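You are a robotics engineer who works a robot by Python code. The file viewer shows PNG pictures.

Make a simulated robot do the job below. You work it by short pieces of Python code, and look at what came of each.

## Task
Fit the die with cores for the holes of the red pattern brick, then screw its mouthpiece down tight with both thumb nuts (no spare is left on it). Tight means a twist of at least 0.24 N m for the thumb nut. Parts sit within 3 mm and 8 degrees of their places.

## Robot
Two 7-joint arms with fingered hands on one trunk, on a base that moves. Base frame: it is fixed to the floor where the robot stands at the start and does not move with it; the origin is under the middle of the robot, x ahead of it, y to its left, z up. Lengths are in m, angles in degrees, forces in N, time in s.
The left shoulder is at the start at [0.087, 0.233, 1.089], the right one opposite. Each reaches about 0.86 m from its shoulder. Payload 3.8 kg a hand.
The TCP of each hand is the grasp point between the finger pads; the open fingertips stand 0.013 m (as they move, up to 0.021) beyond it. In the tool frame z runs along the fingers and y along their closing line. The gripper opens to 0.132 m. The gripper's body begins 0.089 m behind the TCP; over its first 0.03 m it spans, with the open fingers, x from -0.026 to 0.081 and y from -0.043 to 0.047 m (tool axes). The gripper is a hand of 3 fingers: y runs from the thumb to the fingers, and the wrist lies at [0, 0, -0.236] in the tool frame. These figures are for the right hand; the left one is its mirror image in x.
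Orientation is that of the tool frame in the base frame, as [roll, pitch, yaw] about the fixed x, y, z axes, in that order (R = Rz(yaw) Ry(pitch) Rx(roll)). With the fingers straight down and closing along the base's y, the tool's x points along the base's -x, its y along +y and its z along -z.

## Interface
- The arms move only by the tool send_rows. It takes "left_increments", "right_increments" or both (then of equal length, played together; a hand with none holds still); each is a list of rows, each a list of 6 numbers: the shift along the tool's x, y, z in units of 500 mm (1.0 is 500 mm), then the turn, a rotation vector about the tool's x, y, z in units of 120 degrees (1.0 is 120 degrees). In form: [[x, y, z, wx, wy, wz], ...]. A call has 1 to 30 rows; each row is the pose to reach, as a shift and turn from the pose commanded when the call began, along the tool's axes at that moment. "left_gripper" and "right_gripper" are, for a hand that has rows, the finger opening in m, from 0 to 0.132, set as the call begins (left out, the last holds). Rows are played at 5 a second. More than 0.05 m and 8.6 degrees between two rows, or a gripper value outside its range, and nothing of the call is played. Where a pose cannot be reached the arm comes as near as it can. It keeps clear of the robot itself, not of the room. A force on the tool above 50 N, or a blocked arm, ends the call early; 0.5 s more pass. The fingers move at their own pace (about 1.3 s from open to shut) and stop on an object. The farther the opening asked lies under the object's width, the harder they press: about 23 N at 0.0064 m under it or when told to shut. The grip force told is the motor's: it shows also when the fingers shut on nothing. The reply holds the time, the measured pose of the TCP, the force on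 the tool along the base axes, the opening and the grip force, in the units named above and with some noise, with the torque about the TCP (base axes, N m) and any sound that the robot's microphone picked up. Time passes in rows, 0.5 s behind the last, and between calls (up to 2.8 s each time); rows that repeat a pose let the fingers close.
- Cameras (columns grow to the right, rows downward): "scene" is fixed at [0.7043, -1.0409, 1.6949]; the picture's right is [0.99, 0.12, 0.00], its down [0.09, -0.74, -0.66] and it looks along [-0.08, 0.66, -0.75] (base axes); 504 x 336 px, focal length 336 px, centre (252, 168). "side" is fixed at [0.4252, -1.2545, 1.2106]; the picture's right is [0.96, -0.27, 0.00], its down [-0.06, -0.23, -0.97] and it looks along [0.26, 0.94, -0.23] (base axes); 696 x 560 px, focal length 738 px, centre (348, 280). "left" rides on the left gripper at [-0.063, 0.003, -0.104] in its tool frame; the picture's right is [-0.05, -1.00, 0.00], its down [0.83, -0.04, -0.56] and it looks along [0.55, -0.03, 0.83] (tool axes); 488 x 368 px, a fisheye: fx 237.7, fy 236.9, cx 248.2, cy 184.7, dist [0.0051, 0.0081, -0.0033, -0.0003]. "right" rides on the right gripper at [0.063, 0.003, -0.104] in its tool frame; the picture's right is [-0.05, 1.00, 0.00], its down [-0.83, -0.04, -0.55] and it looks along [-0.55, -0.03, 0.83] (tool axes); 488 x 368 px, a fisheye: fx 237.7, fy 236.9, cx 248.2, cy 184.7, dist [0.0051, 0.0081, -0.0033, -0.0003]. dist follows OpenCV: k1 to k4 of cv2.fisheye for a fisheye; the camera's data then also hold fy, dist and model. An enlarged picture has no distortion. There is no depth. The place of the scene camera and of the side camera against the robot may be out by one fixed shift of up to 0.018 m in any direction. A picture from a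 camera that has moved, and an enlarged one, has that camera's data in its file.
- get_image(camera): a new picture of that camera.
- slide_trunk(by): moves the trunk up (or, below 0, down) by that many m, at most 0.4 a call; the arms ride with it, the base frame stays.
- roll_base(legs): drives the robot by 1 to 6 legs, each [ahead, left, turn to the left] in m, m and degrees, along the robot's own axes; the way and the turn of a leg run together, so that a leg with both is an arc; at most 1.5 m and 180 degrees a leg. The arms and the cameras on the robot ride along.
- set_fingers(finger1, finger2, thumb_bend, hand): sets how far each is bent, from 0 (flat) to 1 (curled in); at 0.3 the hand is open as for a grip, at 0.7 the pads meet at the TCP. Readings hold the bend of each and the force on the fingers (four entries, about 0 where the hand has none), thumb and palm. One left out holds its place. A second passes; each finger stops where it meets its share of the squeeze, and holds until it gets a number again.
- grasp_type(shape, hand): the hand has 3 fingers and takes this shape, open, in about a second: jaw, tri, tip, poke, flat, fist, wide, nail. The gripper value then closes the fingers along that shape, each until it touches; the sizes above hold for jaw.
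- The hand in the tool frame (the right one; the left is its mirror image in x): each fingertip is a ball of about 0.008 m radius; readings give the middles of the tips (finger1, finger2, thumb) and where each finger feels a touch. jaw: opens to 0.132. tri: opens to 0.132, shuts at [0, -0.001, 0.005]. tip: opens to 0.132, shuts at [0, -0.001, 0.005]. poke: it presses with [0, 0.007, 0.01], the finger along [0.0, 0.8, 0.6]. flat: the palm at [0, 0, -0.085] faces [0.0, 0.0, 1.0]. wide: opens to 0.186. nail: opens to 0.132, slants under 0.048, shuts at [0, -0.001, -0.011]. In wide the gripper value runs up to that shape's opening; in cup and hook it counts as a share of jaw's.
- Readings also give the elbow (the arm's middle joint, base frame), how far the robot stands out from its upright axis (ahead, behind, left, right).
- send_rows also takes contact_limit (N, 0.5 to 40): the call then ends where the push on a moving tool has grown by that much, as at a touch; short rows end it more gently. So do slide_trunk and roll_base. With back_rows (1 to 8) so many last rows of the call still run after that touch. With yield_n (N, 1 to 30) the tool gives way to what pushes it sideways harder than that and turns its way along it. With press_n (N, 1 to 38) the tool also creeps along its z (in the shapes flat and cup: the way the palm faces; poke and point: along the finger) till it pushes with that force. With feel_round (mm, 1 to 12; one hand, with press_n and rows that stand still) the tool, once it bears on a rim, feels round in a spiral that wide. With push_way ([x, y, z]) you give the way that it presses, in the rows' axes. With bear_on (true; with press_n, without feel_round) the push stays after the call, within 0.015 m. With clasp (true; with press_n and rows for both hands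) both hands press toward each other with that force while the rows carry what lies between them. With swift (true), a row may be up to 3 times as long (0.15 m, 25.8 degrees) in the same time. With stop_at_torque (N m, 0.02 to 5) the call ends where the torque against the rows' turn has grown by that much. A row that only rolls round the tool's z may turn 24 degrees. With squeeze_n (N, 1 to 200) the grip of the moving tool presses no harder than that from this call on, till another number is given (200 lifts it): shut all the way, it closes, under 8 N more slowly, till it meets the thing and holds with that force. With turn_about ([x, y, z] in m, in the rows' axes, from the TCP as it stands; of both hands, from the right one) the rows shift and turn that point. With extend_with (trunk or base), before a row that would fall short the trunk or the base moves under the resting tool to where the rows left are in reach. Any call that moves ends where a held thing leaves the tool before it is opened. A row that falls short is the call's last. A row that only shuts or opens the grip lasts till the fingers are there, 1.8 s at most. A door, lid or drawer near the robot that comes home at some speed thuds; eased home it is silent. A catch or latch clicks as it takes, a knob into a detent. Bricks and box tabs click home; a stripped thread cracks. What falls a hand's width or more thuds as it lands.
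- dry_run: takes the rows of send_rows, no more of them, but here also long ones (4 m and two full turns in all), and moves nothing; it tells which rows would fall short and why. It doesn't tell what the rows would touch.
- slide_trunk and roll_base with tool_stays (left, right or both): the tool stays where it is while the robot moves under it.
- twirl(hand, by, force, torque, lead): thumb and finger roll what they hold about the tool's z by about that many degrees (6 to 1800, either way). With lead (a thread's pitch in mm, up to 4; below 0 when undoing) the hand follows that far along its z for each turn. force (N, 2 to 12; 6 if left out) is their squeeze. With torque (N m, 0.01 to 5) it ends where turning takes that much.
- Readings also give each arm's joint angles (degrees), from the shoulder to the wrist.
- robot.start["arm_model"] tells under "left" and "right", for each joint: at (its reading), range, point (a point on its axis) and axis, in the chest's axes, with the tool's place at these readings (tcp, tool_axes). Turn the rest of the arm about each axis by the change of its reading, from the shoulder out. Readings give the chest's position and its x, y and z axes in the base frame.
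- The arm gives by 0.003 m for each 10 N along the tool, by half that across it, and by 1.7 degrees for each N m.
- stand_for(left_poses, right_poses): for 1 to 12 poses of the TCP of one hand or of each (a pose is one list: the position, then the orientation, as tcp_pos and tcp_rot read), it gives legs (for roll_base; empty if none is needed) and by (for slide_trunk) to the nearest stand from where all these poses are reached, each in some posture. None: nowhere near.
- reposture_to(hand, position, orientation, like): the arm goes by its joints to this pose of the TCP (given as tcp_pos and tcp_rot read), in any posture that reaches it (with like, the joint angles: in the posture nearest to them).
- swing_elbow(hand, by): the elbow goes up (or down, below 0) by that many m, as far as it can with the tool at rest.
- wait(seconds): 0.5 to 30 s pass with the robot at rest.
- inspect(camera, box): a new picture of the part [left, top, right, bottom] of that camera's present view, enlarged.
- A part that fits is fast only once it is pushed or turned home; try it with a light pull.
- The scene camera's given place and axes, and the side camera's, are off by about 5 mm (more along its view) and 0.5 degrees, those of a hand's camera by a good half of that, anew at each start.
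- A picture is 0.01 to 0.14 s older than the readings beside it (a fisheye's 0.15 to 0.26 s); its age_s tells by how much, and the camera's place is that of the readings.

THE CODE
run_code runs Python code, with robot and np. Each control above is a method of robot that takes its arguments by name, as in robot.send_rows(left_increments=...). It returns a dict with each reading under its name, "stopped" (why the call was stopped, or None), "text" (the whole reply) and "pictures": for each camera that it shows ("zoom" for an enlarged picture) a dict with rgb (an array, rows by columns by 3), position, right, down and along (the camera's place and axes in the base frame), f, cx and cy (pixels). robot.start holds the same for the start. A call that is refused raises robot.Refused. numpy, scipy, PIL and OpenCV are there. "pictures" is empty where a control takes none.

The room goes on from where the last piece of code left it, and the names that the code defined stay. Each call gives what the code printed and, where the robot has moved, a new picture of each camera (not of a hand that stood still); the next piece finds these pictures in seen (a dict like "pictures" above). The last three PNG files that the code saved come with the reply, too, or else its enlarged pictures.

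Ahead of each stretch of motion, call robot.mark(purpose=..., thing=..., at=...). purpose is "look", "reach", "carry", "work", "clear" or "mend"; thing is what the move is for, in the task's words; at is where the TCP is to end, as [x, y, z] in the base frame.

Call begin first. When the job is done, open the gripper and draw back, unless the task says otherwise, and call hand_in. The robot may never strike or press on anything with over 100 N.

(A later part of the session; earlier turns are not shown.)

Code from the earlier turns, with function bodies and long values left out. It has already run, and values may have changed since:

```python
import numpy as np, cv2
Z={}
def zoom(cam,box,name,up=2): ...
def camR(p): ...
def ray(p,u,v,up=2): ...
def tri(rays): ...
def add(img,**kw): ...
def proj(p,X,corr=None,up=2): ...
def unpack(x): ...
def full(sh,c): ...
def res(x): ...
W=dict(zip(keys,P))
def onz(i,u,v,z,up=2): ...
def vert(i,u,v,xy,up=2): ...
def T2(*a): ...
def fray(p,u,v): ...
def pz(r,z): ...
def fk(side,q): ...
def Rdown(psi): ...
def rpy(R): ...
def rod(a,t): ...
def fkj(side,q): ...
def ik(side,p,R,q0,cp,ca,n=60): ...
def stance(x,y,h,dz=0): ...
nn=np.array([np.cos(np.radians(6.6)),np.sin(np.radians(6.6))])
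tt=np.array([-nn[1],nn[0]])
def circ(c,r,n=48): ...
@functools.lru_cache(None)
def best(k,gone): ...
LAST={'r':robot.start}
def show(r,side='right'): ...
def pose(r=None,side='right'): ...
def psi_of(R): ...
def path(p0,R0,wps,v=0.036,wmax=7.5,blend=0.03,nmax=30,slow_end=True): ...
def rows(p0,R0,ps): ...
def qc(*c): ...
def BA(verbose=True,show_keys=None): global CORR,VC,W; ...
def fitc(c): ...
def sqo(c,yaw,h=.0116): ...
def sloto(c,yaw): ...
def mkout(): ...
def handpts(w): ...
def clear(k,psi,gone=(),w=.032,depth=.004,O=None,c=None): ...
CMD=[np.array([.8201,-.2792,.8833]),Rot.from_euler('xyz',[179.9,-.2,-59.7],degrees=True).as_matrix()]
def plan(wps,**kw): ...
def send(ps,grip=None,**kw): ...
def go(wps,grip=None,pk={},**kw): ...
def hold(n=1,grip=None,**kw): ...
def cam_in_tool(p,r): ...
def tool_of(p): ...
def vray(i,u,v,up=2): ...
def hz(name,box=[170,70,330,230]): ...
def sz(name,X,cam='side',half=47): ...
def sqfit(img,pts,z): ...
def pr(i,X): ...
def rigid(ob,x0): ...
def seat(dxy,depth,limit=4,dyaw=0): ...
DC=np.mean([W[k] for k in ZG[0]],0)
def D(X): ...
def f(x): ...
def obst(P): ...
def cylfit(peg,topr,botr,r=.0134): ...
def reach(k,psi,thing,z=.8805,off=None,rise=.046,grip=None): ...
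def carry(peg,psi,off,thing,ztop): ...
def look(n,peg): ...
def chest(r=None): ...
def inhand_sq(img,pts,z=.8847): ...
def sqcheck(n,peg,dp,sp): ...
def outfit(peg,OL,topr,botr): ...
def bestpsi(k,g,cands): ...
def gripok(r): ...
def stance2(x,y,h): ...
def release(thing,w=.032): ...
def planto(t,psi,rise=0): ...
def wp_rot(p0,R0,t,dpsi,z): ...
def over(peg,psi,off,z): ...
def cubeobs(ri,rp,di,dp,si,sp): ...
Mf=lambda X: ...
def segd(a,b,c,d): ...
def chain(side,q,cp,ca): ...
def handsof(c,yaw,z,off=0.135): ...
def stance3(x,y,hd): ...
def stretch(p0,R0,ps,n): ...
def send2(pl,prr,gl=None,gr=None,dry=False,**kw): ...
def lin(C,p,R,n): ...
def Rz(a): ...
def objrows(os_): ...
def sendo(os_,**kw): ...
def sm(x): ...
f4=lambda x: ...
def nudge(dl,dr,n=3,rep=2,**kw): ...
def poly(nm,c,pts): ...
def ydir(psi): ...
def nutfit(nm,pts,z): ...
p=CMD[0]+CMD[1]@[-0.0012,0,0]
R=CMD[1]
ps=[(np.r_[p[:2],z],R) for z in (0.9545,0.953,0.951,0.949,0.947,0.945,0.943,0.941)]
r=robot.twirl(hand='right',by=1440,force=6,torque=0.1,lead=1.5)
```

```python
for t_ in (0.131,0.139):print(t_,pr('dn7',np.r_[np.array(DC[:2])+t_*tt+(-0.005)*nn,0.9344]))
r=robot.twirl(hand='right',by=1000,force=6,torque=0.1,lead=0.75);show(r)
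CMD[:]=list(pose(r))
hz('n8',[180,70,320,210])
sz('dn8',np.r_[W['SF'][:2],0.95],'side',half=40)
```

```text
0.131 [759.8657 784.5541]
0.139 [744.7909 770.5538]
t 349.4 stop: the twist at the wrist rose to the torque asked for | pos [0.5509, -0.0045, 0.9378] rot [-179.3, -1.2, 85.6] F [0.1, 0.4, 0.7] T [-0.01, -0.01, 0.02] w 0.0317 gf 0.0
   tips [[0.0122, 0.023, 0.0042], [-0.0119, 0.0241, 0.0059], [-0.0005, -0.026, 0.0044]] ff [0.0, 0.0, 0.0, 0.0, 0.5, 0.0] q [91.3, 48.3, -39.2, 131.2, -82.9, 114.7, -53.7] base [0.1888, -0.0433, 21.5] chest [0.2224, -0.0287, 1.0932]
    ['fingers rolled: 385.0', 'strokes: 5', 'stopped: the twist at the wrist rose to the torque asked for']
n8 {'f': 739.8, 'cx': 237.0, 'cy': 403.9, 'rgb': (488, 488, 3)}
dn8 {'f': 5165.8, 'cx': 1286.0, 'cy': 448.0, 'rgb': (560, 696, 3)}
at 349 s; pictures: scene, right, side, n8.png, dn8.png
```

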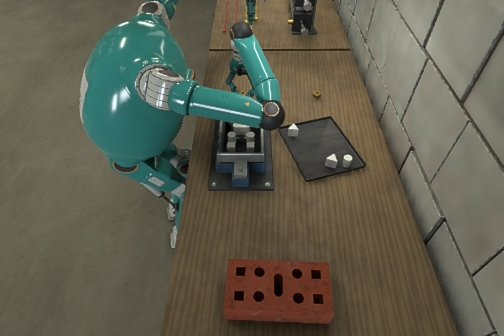

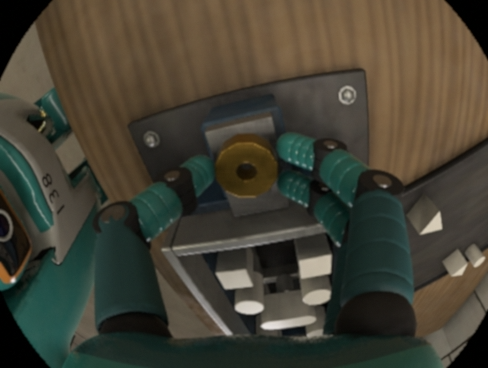

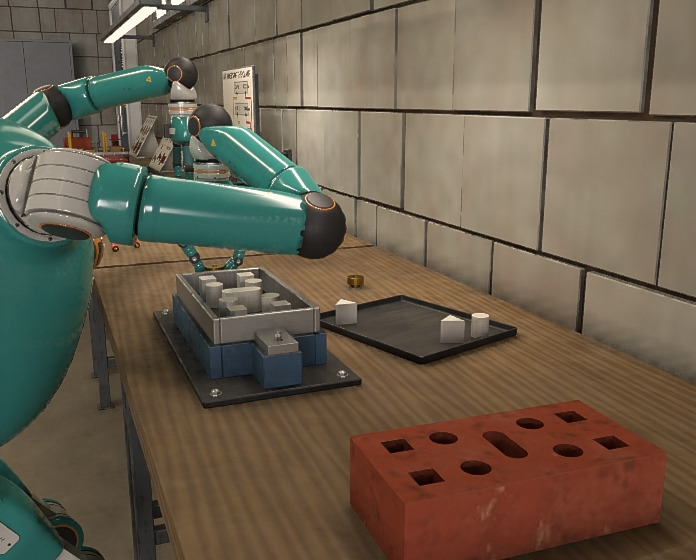

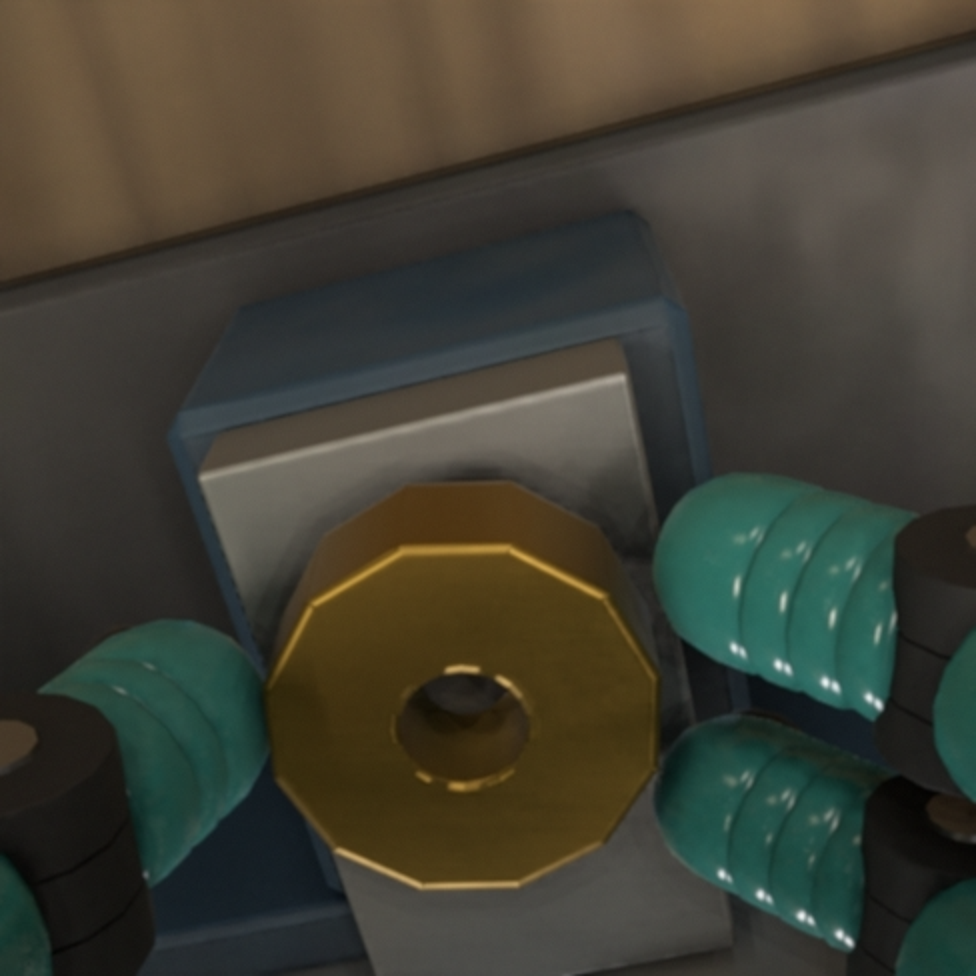

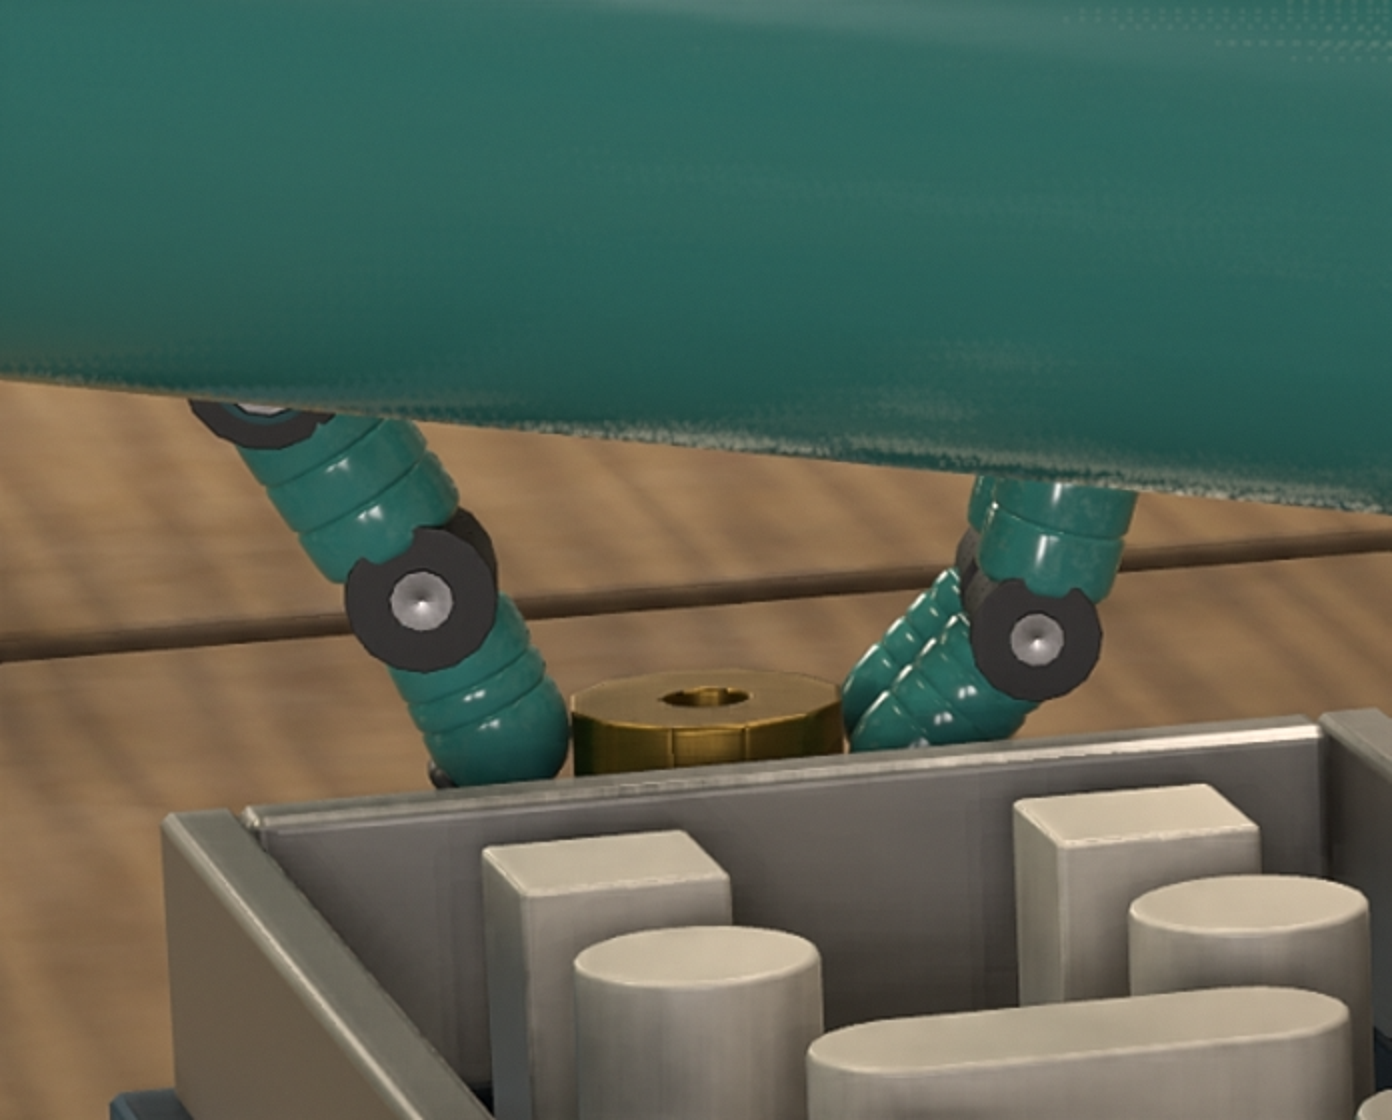

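```python
pts8=[(400,548),(513,548),(605,597),(658,680),(658,767),(609,840),(523,886),(422,887),(336,848),(276,775),(268,687),(311,604)]
p_,R_=tool_of(Z['n8']);print(p_,psi_of(R_))
for dz in (0.002,0.004,0.006):
    C,rad,an,ct=nutfit('n8',pts8,p_[2]-dz);print(dz,C,round(rad*1000,2),round(an,1),f4(ct))
for z in (0.909,0.9104,0.912):
    a,b=onz('n8',201,476,z),onz('n8',627,375,z);print(z,np.linalg.norm(a-b),f4(D((a+b)/2)))
print(LAST['r']['right_elbow'])
```

```text
[ 0.5517 -0.0056  0.9387] 355.6262347854846
0.002 [ 0.5511 -0.0032  0.9367] 16.41 24.9 [ 2.3 -0.8  2.1]
0.004 [ 0.5509 -0.0043  0.9347] 16.72 24.9 [ 1.1 -0.8  4. ]
0.006 [ 0.5507 -0.0054  0.9327] 17.03 24.9 [-0.  -0.9  6. ]
0.909 0.040620600773526944 [[ -1.3 204.  909. ]]
0.9104 0.04019516358977195 [[ -1.1 204.4 910.4]]
0.912 0.03970894966548042 [[ -0.9 204.9 912. ]]
[0.6671, -0.2511, 1.0431]
at 349 s; pictures: none, as the robot has not moved
```

```python
R=CMD[1];p=CMD[0]+R@[0.0005,-0.0018,0.0025]
r=send([(p,R)])
r=hold(5,0.020,squeeze_n=200);print(r.get('right_touch'),r.get('right_mean force'))
hz('n9',[180,70,320,210])
```

```text
t 350.0 stop: None | pos [0.5479, -0.0046, 0.9369] rot [-179.4, -1.0, 85.7] F [-0.7, 0.7, 0.4] T [-0.02, 0.04, -0.02] w 0.0311 gf 0.1
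   tips [[0.0122, 0.023, 0.0042], [-0.0119, 0.0241, 0.0059], [-0.0005, -0.0243, 0.0041]] ff [0.1, 0.1, 0.0, 0.0, 0.1, 0.1] q [92.0, 49.1, -41.0, 131.5, -82.9, 112.9, -53.6] base [0.1889, -0.0432, 21.5] chest [0.222, -0.0282, 1.0948]
    ["right joints allow a turn about the tool's z of: [230.0, -110.0]"]
   err mm [-1.2 -0.8  1.6] deg [-0.21 -0.08  0.1 ]
t 351.6 stop: None | pos [0.5492, -0.0048, 0.9352] rot [-179.2, -1.1, 85.5] F [-0.9, 0.8, -0.1] T [-0.01, -0.04, -0.06] w 0.0261 gf 21.8
   tips [[0.0118, 0.02, 0.0049], [-0.0117, 0.0198, 0.0051], [-0.0001, -0.0219, 0.0036]] ff [8.5, 8.9, 0.0, 0.0, 17.9, 0.0] q [91.8, 49.1, -41.0, 131.6, -83.0, 112.9, -53.6] base [0.1888, -0.0433, 21.5] chest [0.2221, -0.0282, 1.0946]
    ["right joints allow a turn about the tool's z of: [230.0, -110.0]"]
   err mm [ 0.1 -1.  -0.1] deg [-0.09  0.11 -0.1 ]
[[0.0094, 0.015, 0.0052], [-0.0086, 0.0144, 0.0042], [-0.0002, -0.0148, 0.0032]] [-0.37, 0.06, 0.14]
n9 {'f': 739.8, 'cx': 237.0, 'cy': 403.9, 'rgb': (488, 488, 3)}
at 352 s; pictures: scene, right, side, n9.png
```

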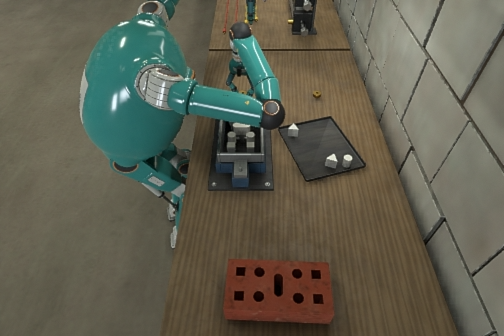

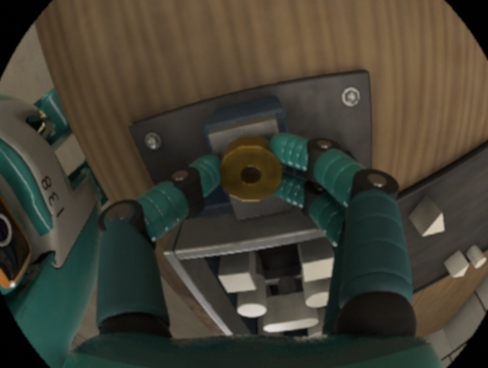

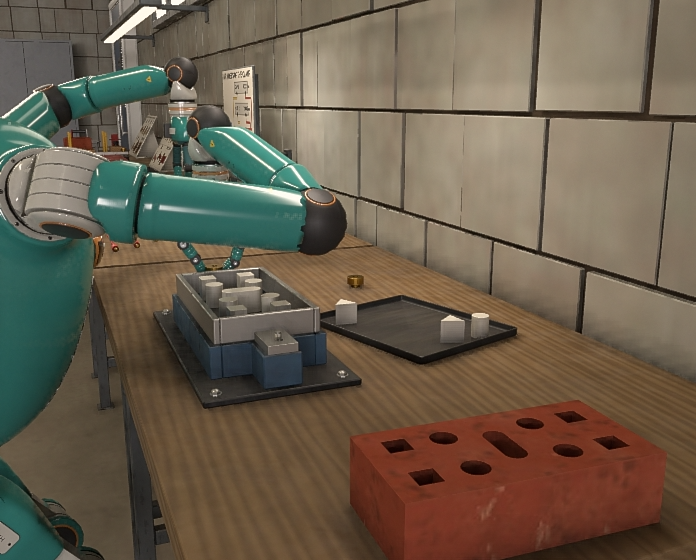

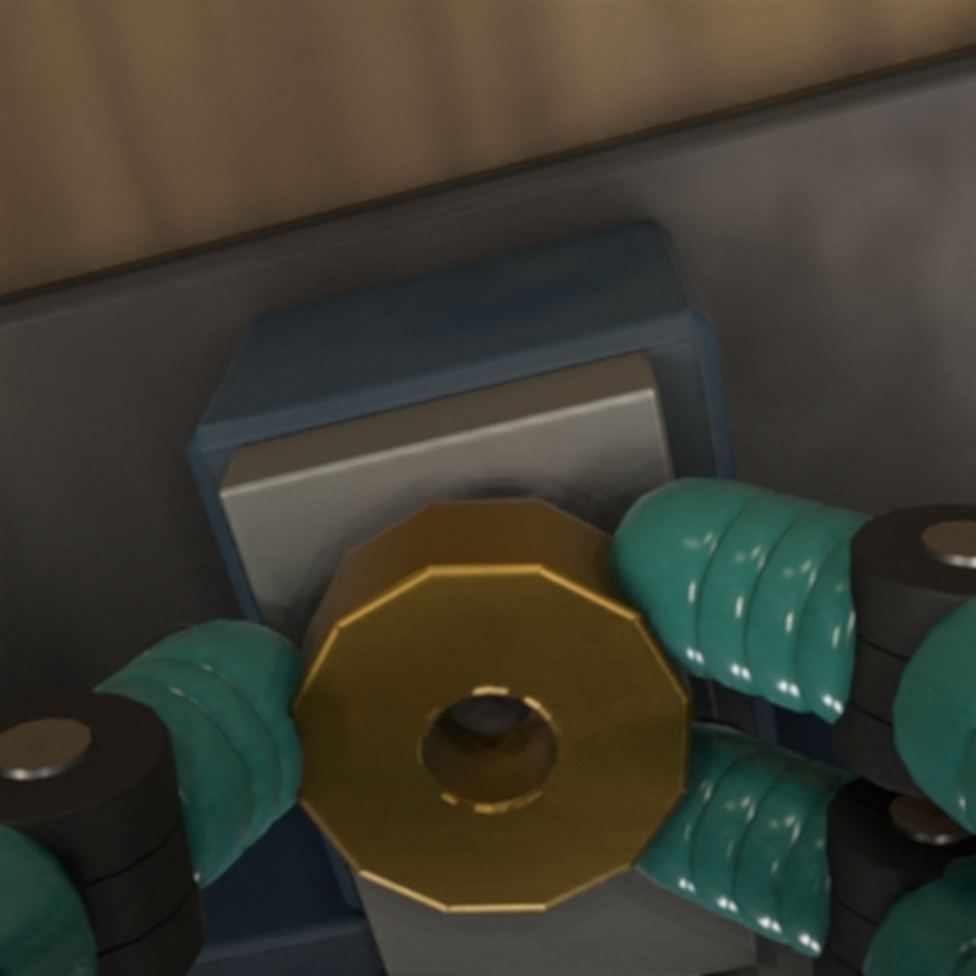

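```python
def tight(maxdeg,step,tq,c=(0,0.001,0)):
    n=int(round(maxdeg/step));p0,R0=CMD;c=np.array(c);ps=[]
    for i in range(1,n+1):
        R=R0@Rz(step*i);ps.append((p0+R0@c-R@c,R))
    a0=psi_of(pose()[1]);r=send(ps,stop_at_torque=tq);print('turned',round(a0-psi_of(pose()[1]),1),r.get('right_touch'));return r
r=tight(24,1.2,0.28)
hz('n10',[180,70,320,210])
```

```text
t 357.1 stop: None | pos [0.5499, -0.0018, 0.9342] rot [-179.1, -0.8, 61.8] F [1.4, 2.0, -0.6] T [0.0, -0.06, 0.21] w 0.0266 gf 23.0
   tips [[0.0115, 0.0192, 0.0043], [-0.0123, 0.0212, 0.0049], [0.0001, -0.0205, 0.0022]] ff [10.5, 10.8, 0.1, 0.0, 16.8, 0.1] q [103.8, 57.9, -55.2, 132.0, -79.0, 99.2, -31.7] base [0.1889, -0.0433, 21.5] chest [0.2219, -0.0269, 1.0927]
    ["right joints allow a turn about the tool's z of: [210.0, -140.0]"]
   err mm [ 0.7  1.6 -1.1] deg [-0.12 -0.19  0.2 ]
turned 23.7 [[0.0093, 0.015, 0.0038], [-0.0106, 0.016, 0.0055], [-0.0022, -0.014, 0.0034]]
n10 {'f': 739.8, 'cx': 237.0, 'cy': 403.9, 'rgb': (488, 488, 3)}
at 357 s; pictures: scene, right, side, n10.png
```

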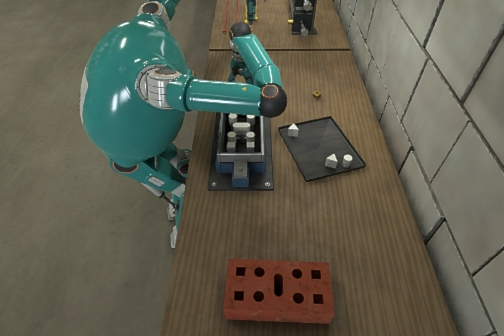

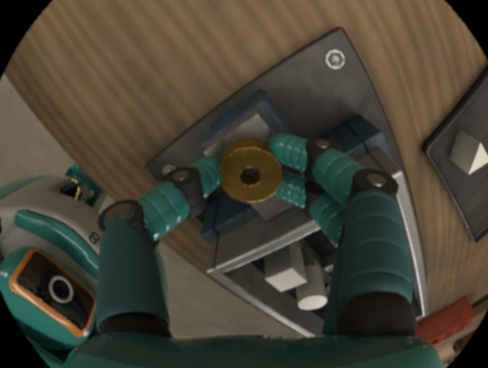

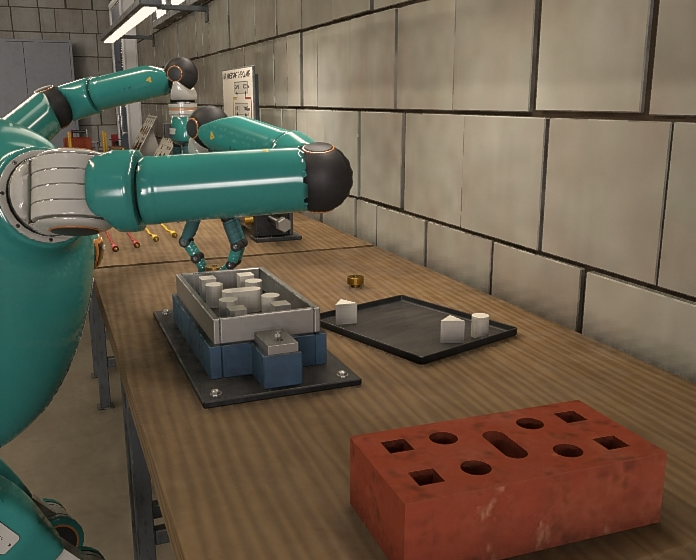

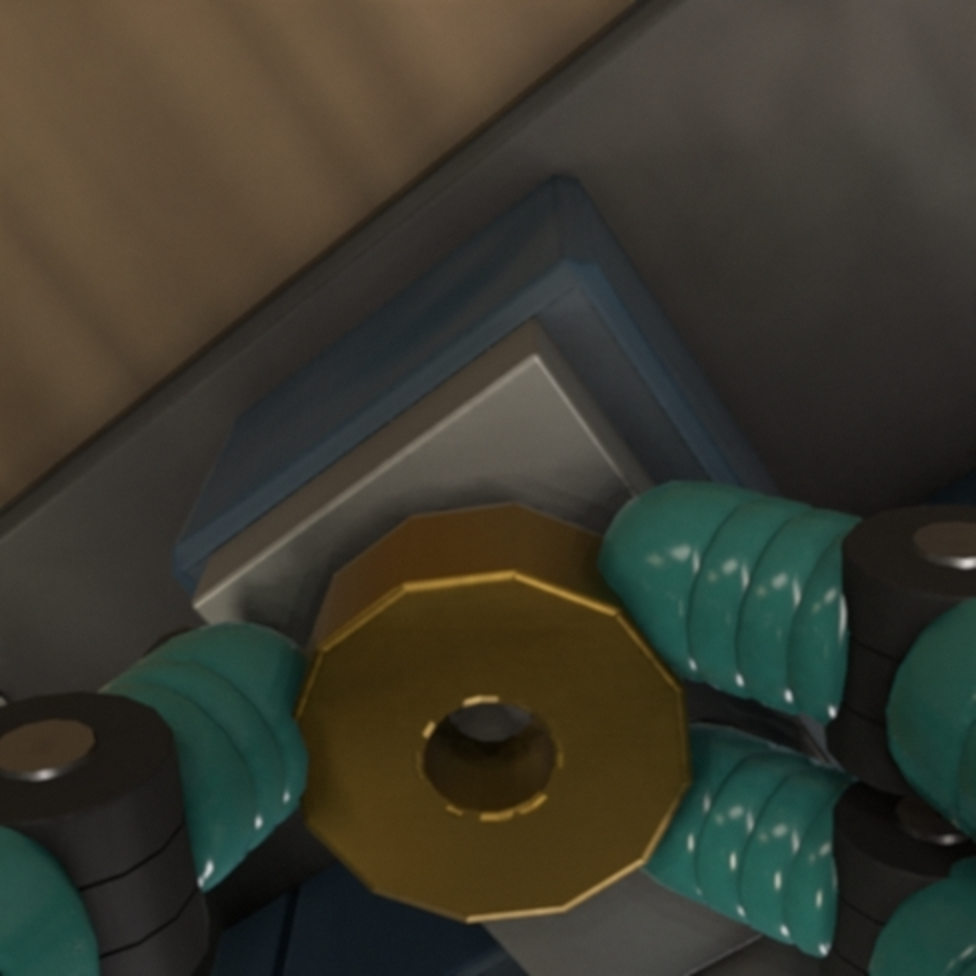

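```python
r=tight(16,1.0,0.11)
hz('n11',[180,70,320,210])
print([robot.get_image(camera='right').get('right_ft_torque') for i in range(6)])
```

```text
t 360.4 stop: None | pos [0.5505, -0.0035, 0.9354] rot [-178.8, -0.8, 46.2] F [2.6, 2.5, 0.1] T [-0.02, -0.05, 0.26] w 0.0266 gf 22.7
   tips [[0.0115, 0.0192, 0.0043], [-0.0123, 0.0212, 0.0049], [0.0001, -0.0205, 0.0022]] ff [10.6, 10.6, 0.0, 0.1, 17.4, 0.1] q [104.3, 58.3, -55.8, 132.0, -78.9, 98.5, -16.5] base [0.1888, -0.0433, 21.5] chest [0.2217, -0.0267, 1.0927]
    ["right joints allow a turn about the tool's z of: [190.0, -160.0]"]
   err mm [ 1.1 -0.3  0.1] deg [ 0.16 -0.31  0.6 ]
turned 15.6 [[0.0088, 0.0145, 0.0041], [-0.0105, 0.0154, 0.0056], [-0.0023, -0.0134, 0.0023]]
n11 {'f': 739.8, 'cx': 237.0, 'cy': 403.9, 'rgb': (488, 488, 3)}
[None, None, None, None, None, None]
at 361 s; pictures: scene, right, side, n11.png
```

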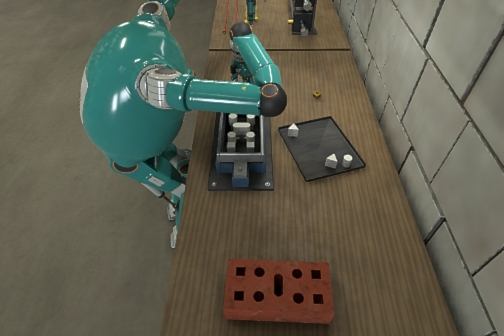

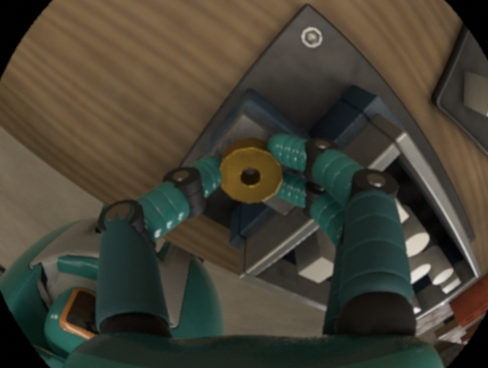

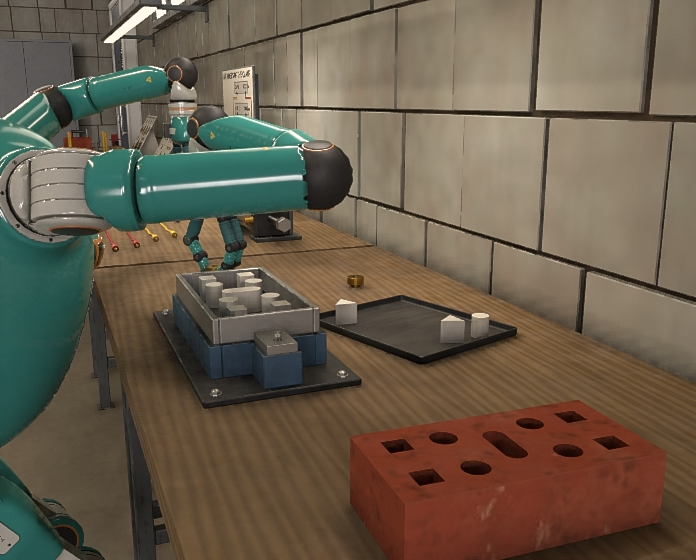

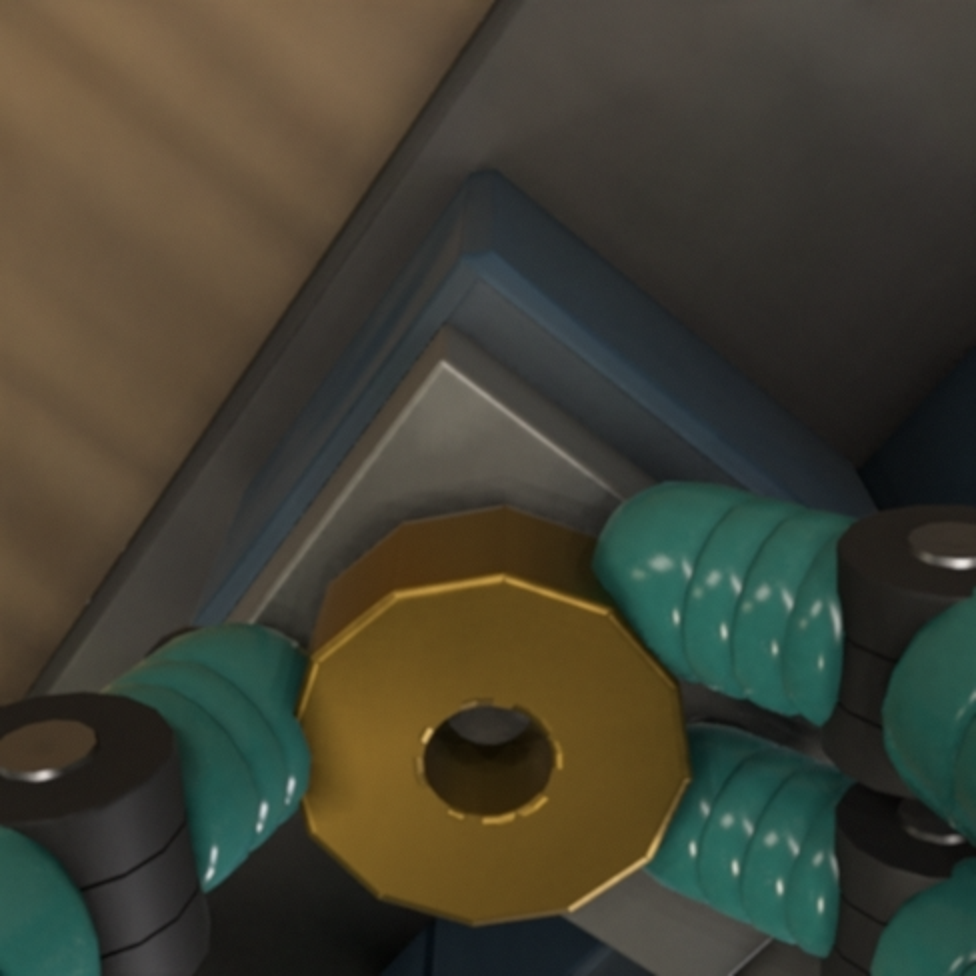

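```python
p0,R0=CMD[0].copy(),CMD[1].copy();c=np.array([0,0.001,0])
def about(deg,dz=0):
    R=R0@Rz(deg);return (p0+R0@c-R@c+[0,0,dz],R)
r=send([about(-2,0.001),about(-3,0.0015),about(-3,0.0015)],0.034)
if max(r['right_finger forces'])<1.5:
    r=send([about(-10,0.0015),about(-18,0.0015),about(-26,0.001),about(-34,0.0005),about(-40,0.0)])
    r=hold(5,0.020);print(r.get('right_touch'),r.get('right_mean force'))
hz('n12',[180,70,320,210])
```

```text
t 361.6 stop: None | pos [0.5497, -0.0042, 0.9377] rot [-178.8, -0.7, 48.5] F [0.7, -0.2, -0.6] T [0.0, -0.01, -0.03] w 0.0334 gf 0.1
   tips [[0.012, 0.0223, 0.0055], [-0.0124, 0.0233, 0.0052], [0.0002, -0.0244, 0.0027]] ff [0.1, 0.0, 0.1, 0.1, 0.2, 0.0] q [104.4, 58.4, -55.4, 132.0, -78.4, 98.8, -18.5] base [0.1888, -0.0433, 21.5] chest [0.2215, -0.027, 1.0927]
    ["right joints allow a turn about the tool's z of: [190.0, -150.0]"]
   err mm [ 0.3 -1.   0.9] deg [ 0.07 -0.17 -0.1 ]
t 363.0 stop: None | pos [0.548, -0.0043, 0.9361] rot [-179.3, -0.9, 85.3] F [-0.4, -0.5, -0.6] T [-0.01, -0.02, -0.01] w 0.0343 gf 0.0
   tips [[0.0123, 0.0249, 0.0043], [-0.012, 0.0254, 0.0054], [-0.0002, -0.0247, 0.0045]] ff [0.0, 0.0, 0.0, 0.0, 0.0, 0.0] q [102.9, 57.3, -53.6, 131.8, -78.7, 100.6, -55.1] base [0.1888, -0.0433, 21.5] chest [0.2219, -0.0278, 1.0911]
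    ["right joints allow a turn about the tool's z of: [230.0, -120.0]"]
   err mm [-1.1 -0.5  0.8] deg [-0.3   0.02 -0.3 ]
t 364.3 stop: None | pos [0.5479, -0.0042, 0.9356] rot [-179.3, -0.9, 85.3] F [-0.2, 0.7, 0.6] T [-0.02, -0.03, 0.0] w 0.0263 gf 15.6
   tips [[0.0126, 0.019, 0.0039], [-0.0123, 0.0223, 0.0053], [0.0001, -0.02, 0.0033]] ff [5.6, 7.9, 0.0, 0.1, 13.5, 0.0] q [102.9, 57.2, -53.7, 131.8, -78.8, 100.6, -55.1] base [0.1888, -0.0432, 21.5] chest [0.2219, -0.0277, 1.0911]
    ["right joints allow a turn about the tool's z of: [230.0, -120.0]"]
   err mm [-1.2 -0.4  0.3] deg [-0.3   0.02 -0.3 ]
[[0.0088, 0.0148, 0.0043], [-0.0095, 0.0158, 0.0052], [-0.0011, -0.0141, 0.0031]] [0.09, -0.08, 0.25]
n12 {'f': 739.8, 'cx': 237.0, 'cy': 403.9, 'rgb': (488, 488, 3)}
at 364 s; pictures: scene, right, side, n12.png
```

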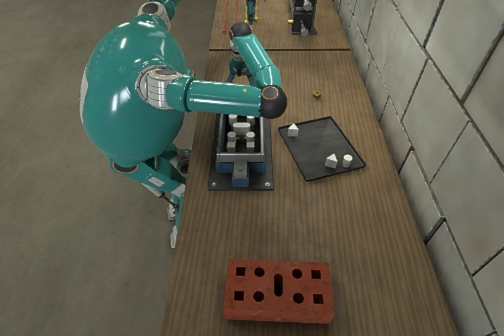

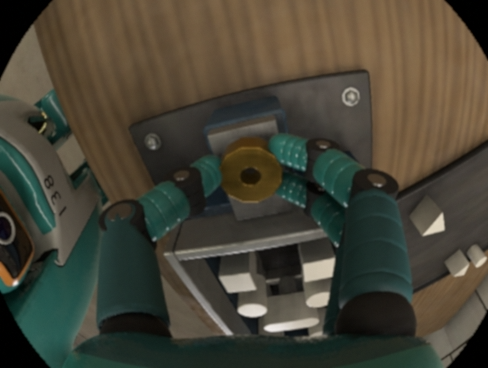

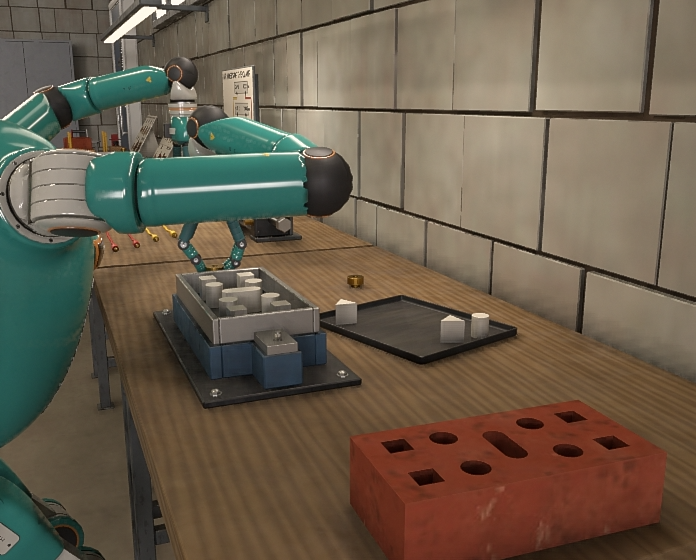

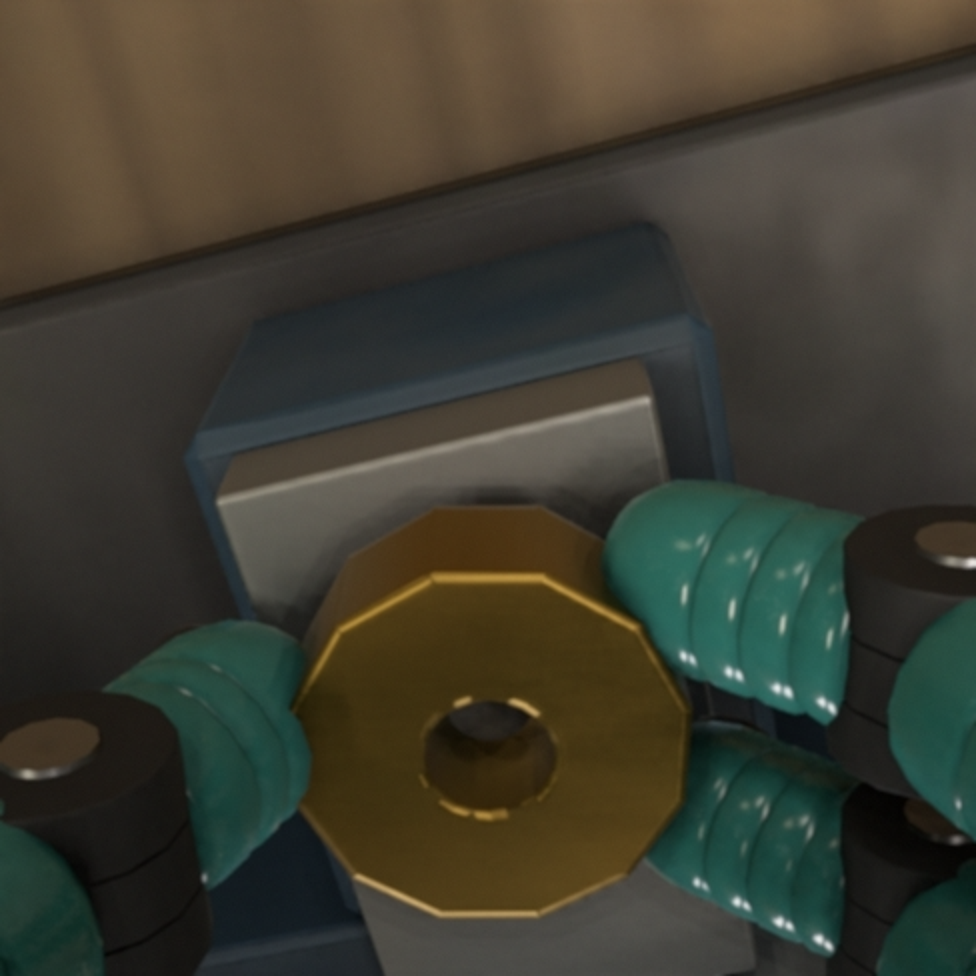

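```python
r=tight(30,1.0,0.33)
hz('n13',[180,70,320,210])
```

```text
t 373.4 stop: None | pos [0.5494, -0.0032, 0.9359] rot [-178.9, -0.4, 56.2] F [0.6, 3.2, -0.2] T [0.0, -0.01, 0.34] w 0.0252 gf 19.8
   tips [[0.0126, 0.019, 0.0039], [-0.0117, 0.0203, 0.0054], [-0.0006, -0.02, 0.0038]] ff [13.8, 7.7, 0.0, 0.0, 16.8, 0.1] q [103.9, 57.9, -55.0, 131.6, -78.4, 99.5, -26.4] base [0.1888, -0.0432, 21.5] chest [0.2221, -0.0274, 1.0911]
    ["right joints allow a turn about the tool's z of: [200.0, -140.0]"]
   err mm [0.1 0.1 0.6] deg [-0.3   0.07  0.6 ]
turned 29.1 [[0.0085, 0.0147, 0.0042], [-0.0072, 0.0175, 0.0045], [0.0, -0.0139, 0.003]]
n13 {'f': 739.8, 'cx': 237.0, 'cy': 403.9, 'rgb': (488, 488, 3)}
at 373 s; pictures: scene, right, side, n13.png
```

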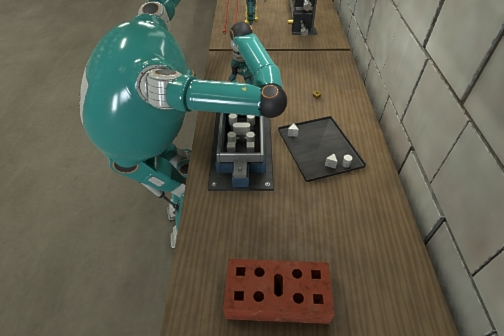

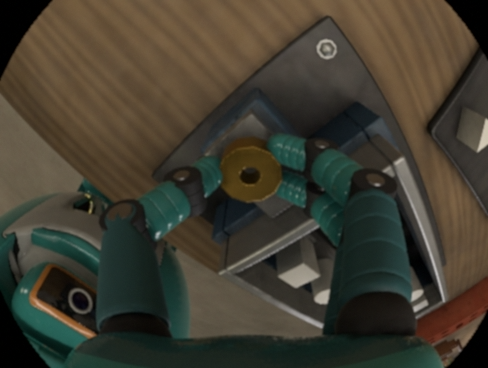

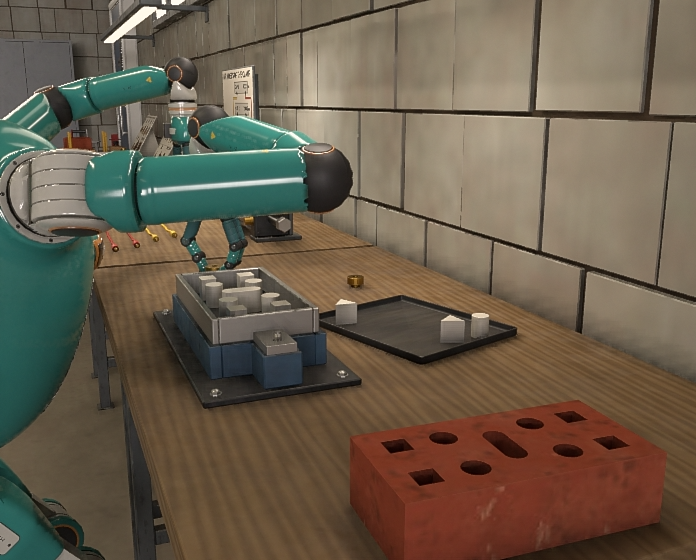

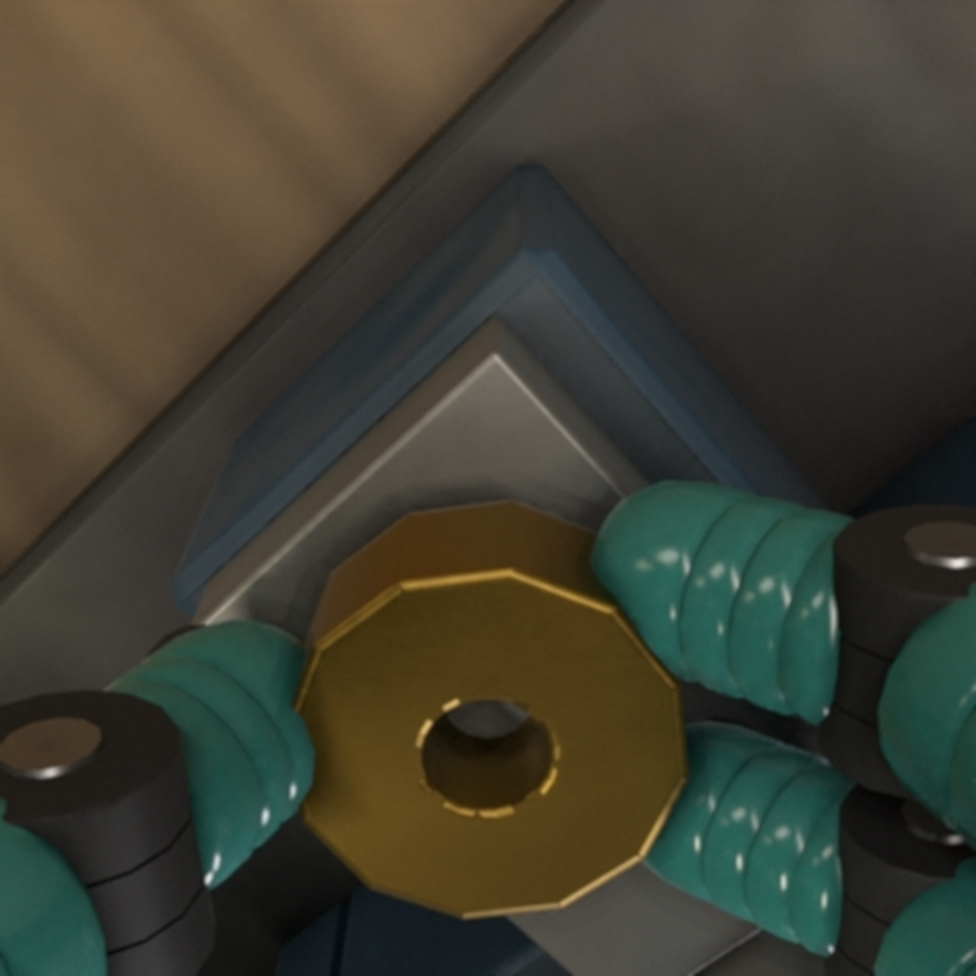

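```python
psi2=284.0;G2=W['N2']+[0.001,0.002,0]-0.001*ydir(psi2)
p0,R0=CMD[0].copy(),CMD[1].copy()
pre=[(p0+[0,0,0.001],R0@Rz(-2)),(p0+[0,0,0.002],R0@Rz(-2))]
ps=pre+path(*pre[-1],[(p0+[0,0,0.045],Rdown(326)),(np.r_[G2[:2]-[0.03,0.012],0.95],Rdown(psi2+3)),(np.r_[G2[:2],0.925],Rdown(psi2)),(np.r_[G2[:2],0.897],Rdown(psi2))],blend=0.025)
print(np.round([np.r_[p,psi_of(R)] for p,R in ps],3))
print(robot.dry_run(right_increments=rows(CMD[0],CMD[1],ps))['text'])
```

```text
[[  0.549  -0.003   0.936 327.615]
 [  0.549  -0.003   0.937 327.615]
 [  0.549  -0.003   0.949 327.174]
 [  0.555  -0.001   0.974 325.313]
 [  0.582   0.011   0.977 321.095]
 [  0.614   0.024   0.973 316.435]
 [  0.645   0.037   0.969 311.775]
 [  0.676   0.05    0.966 307.115]
 [  0.708   0.064   0.962 302.332]
 [  0.74    0.077   0.958 297.672]
 [  0.771   0.09    0.955 293.012]
 [  0.802   0.103   0.95  288.49 ]
 [  0.829   0.115   0.934 285.203]
 [  0.841   0.119   0.908 284.029]
 [  0.841   0.119   0.897 284.   ]]
every row is in reach
right fingertips at the last pose, as now bent (base frame): [[0.858, 0.103, 0.893], [0.835, 0.095, 0.892], [0.837, 0.138, 0.893]]
at 373 s; pictures: scene, side
```

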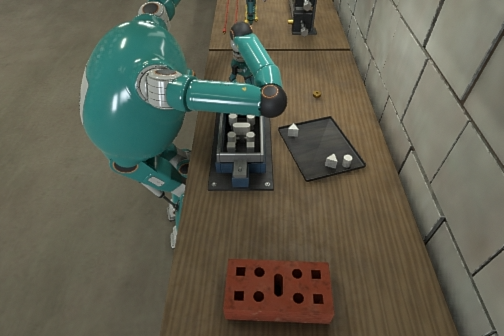

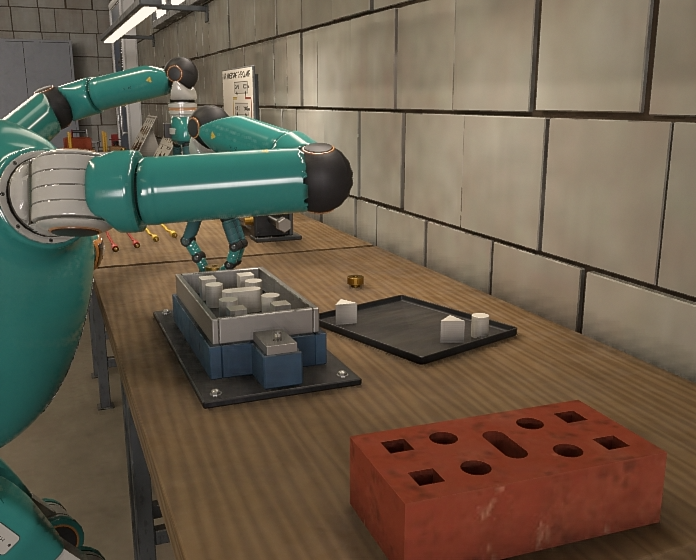

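```python
robot.mark(purpose='reach',thing='second thumb nut',at=[float(G2[0]),float(G2[1]),0.870])
ps=ps[:2]+[ps[1]]+ps[2:]
r=send(ps+[ps[-1]]*2,0.035)
hz('o1',[180,80,320,220])
sz('dn9',np.r_[W['SF'][:2],0.95],'side',half=40)
sz('sn9',np.r_[W['SF'][:2],0.92],'scene',half=36)
```

```text
t 377.1 stop: None | pos [0.8418, 0.1177, 0.8976] rot [179.7, 0.1, 13.8] F [0.1, -0.2, -0.2] T [0.02, 0.02, -0.04] w 0.0341 gf 0.1
   tips [[0.0122, 0.026, 0.0049], [-0.0116, 0.0261, 0.0061], [0.0004, -0.0252, 0.0035]] ff [0.1, 0.0, 0.0, 0.0, 0.0, 0.0] q [113.2, 30.0, -69.6, 40.7, -93.0, 94.3, -47.4] base [0.1888, -0.0433, 21.5] chest [0.2212, -0.0285, 1.0956]
    ["right joints allow a turn about the tool's z of: [220.0, -120.0]"]
   err mm [ 0.3 -1.8  0.6] deg [-0.32  0.03 -0.2 ]
o1 {'f': 750.3, 'cx': 237.1, 'cy': 369.0, 'rgb': (488, 488, 3)}
dn9 {'f': 5165.8, 'cx': 1286.0, 'cy': 448.0, 'rgb': (560, 696, 3)}
sn9 {'f': 2603.1, 'cx': 325.7, 'cy': 730.2, 'rgb': (336, 504, 3)}
at 377 s; pictures: scene, right, side, o1.png, dn9.png, sn9.png
```

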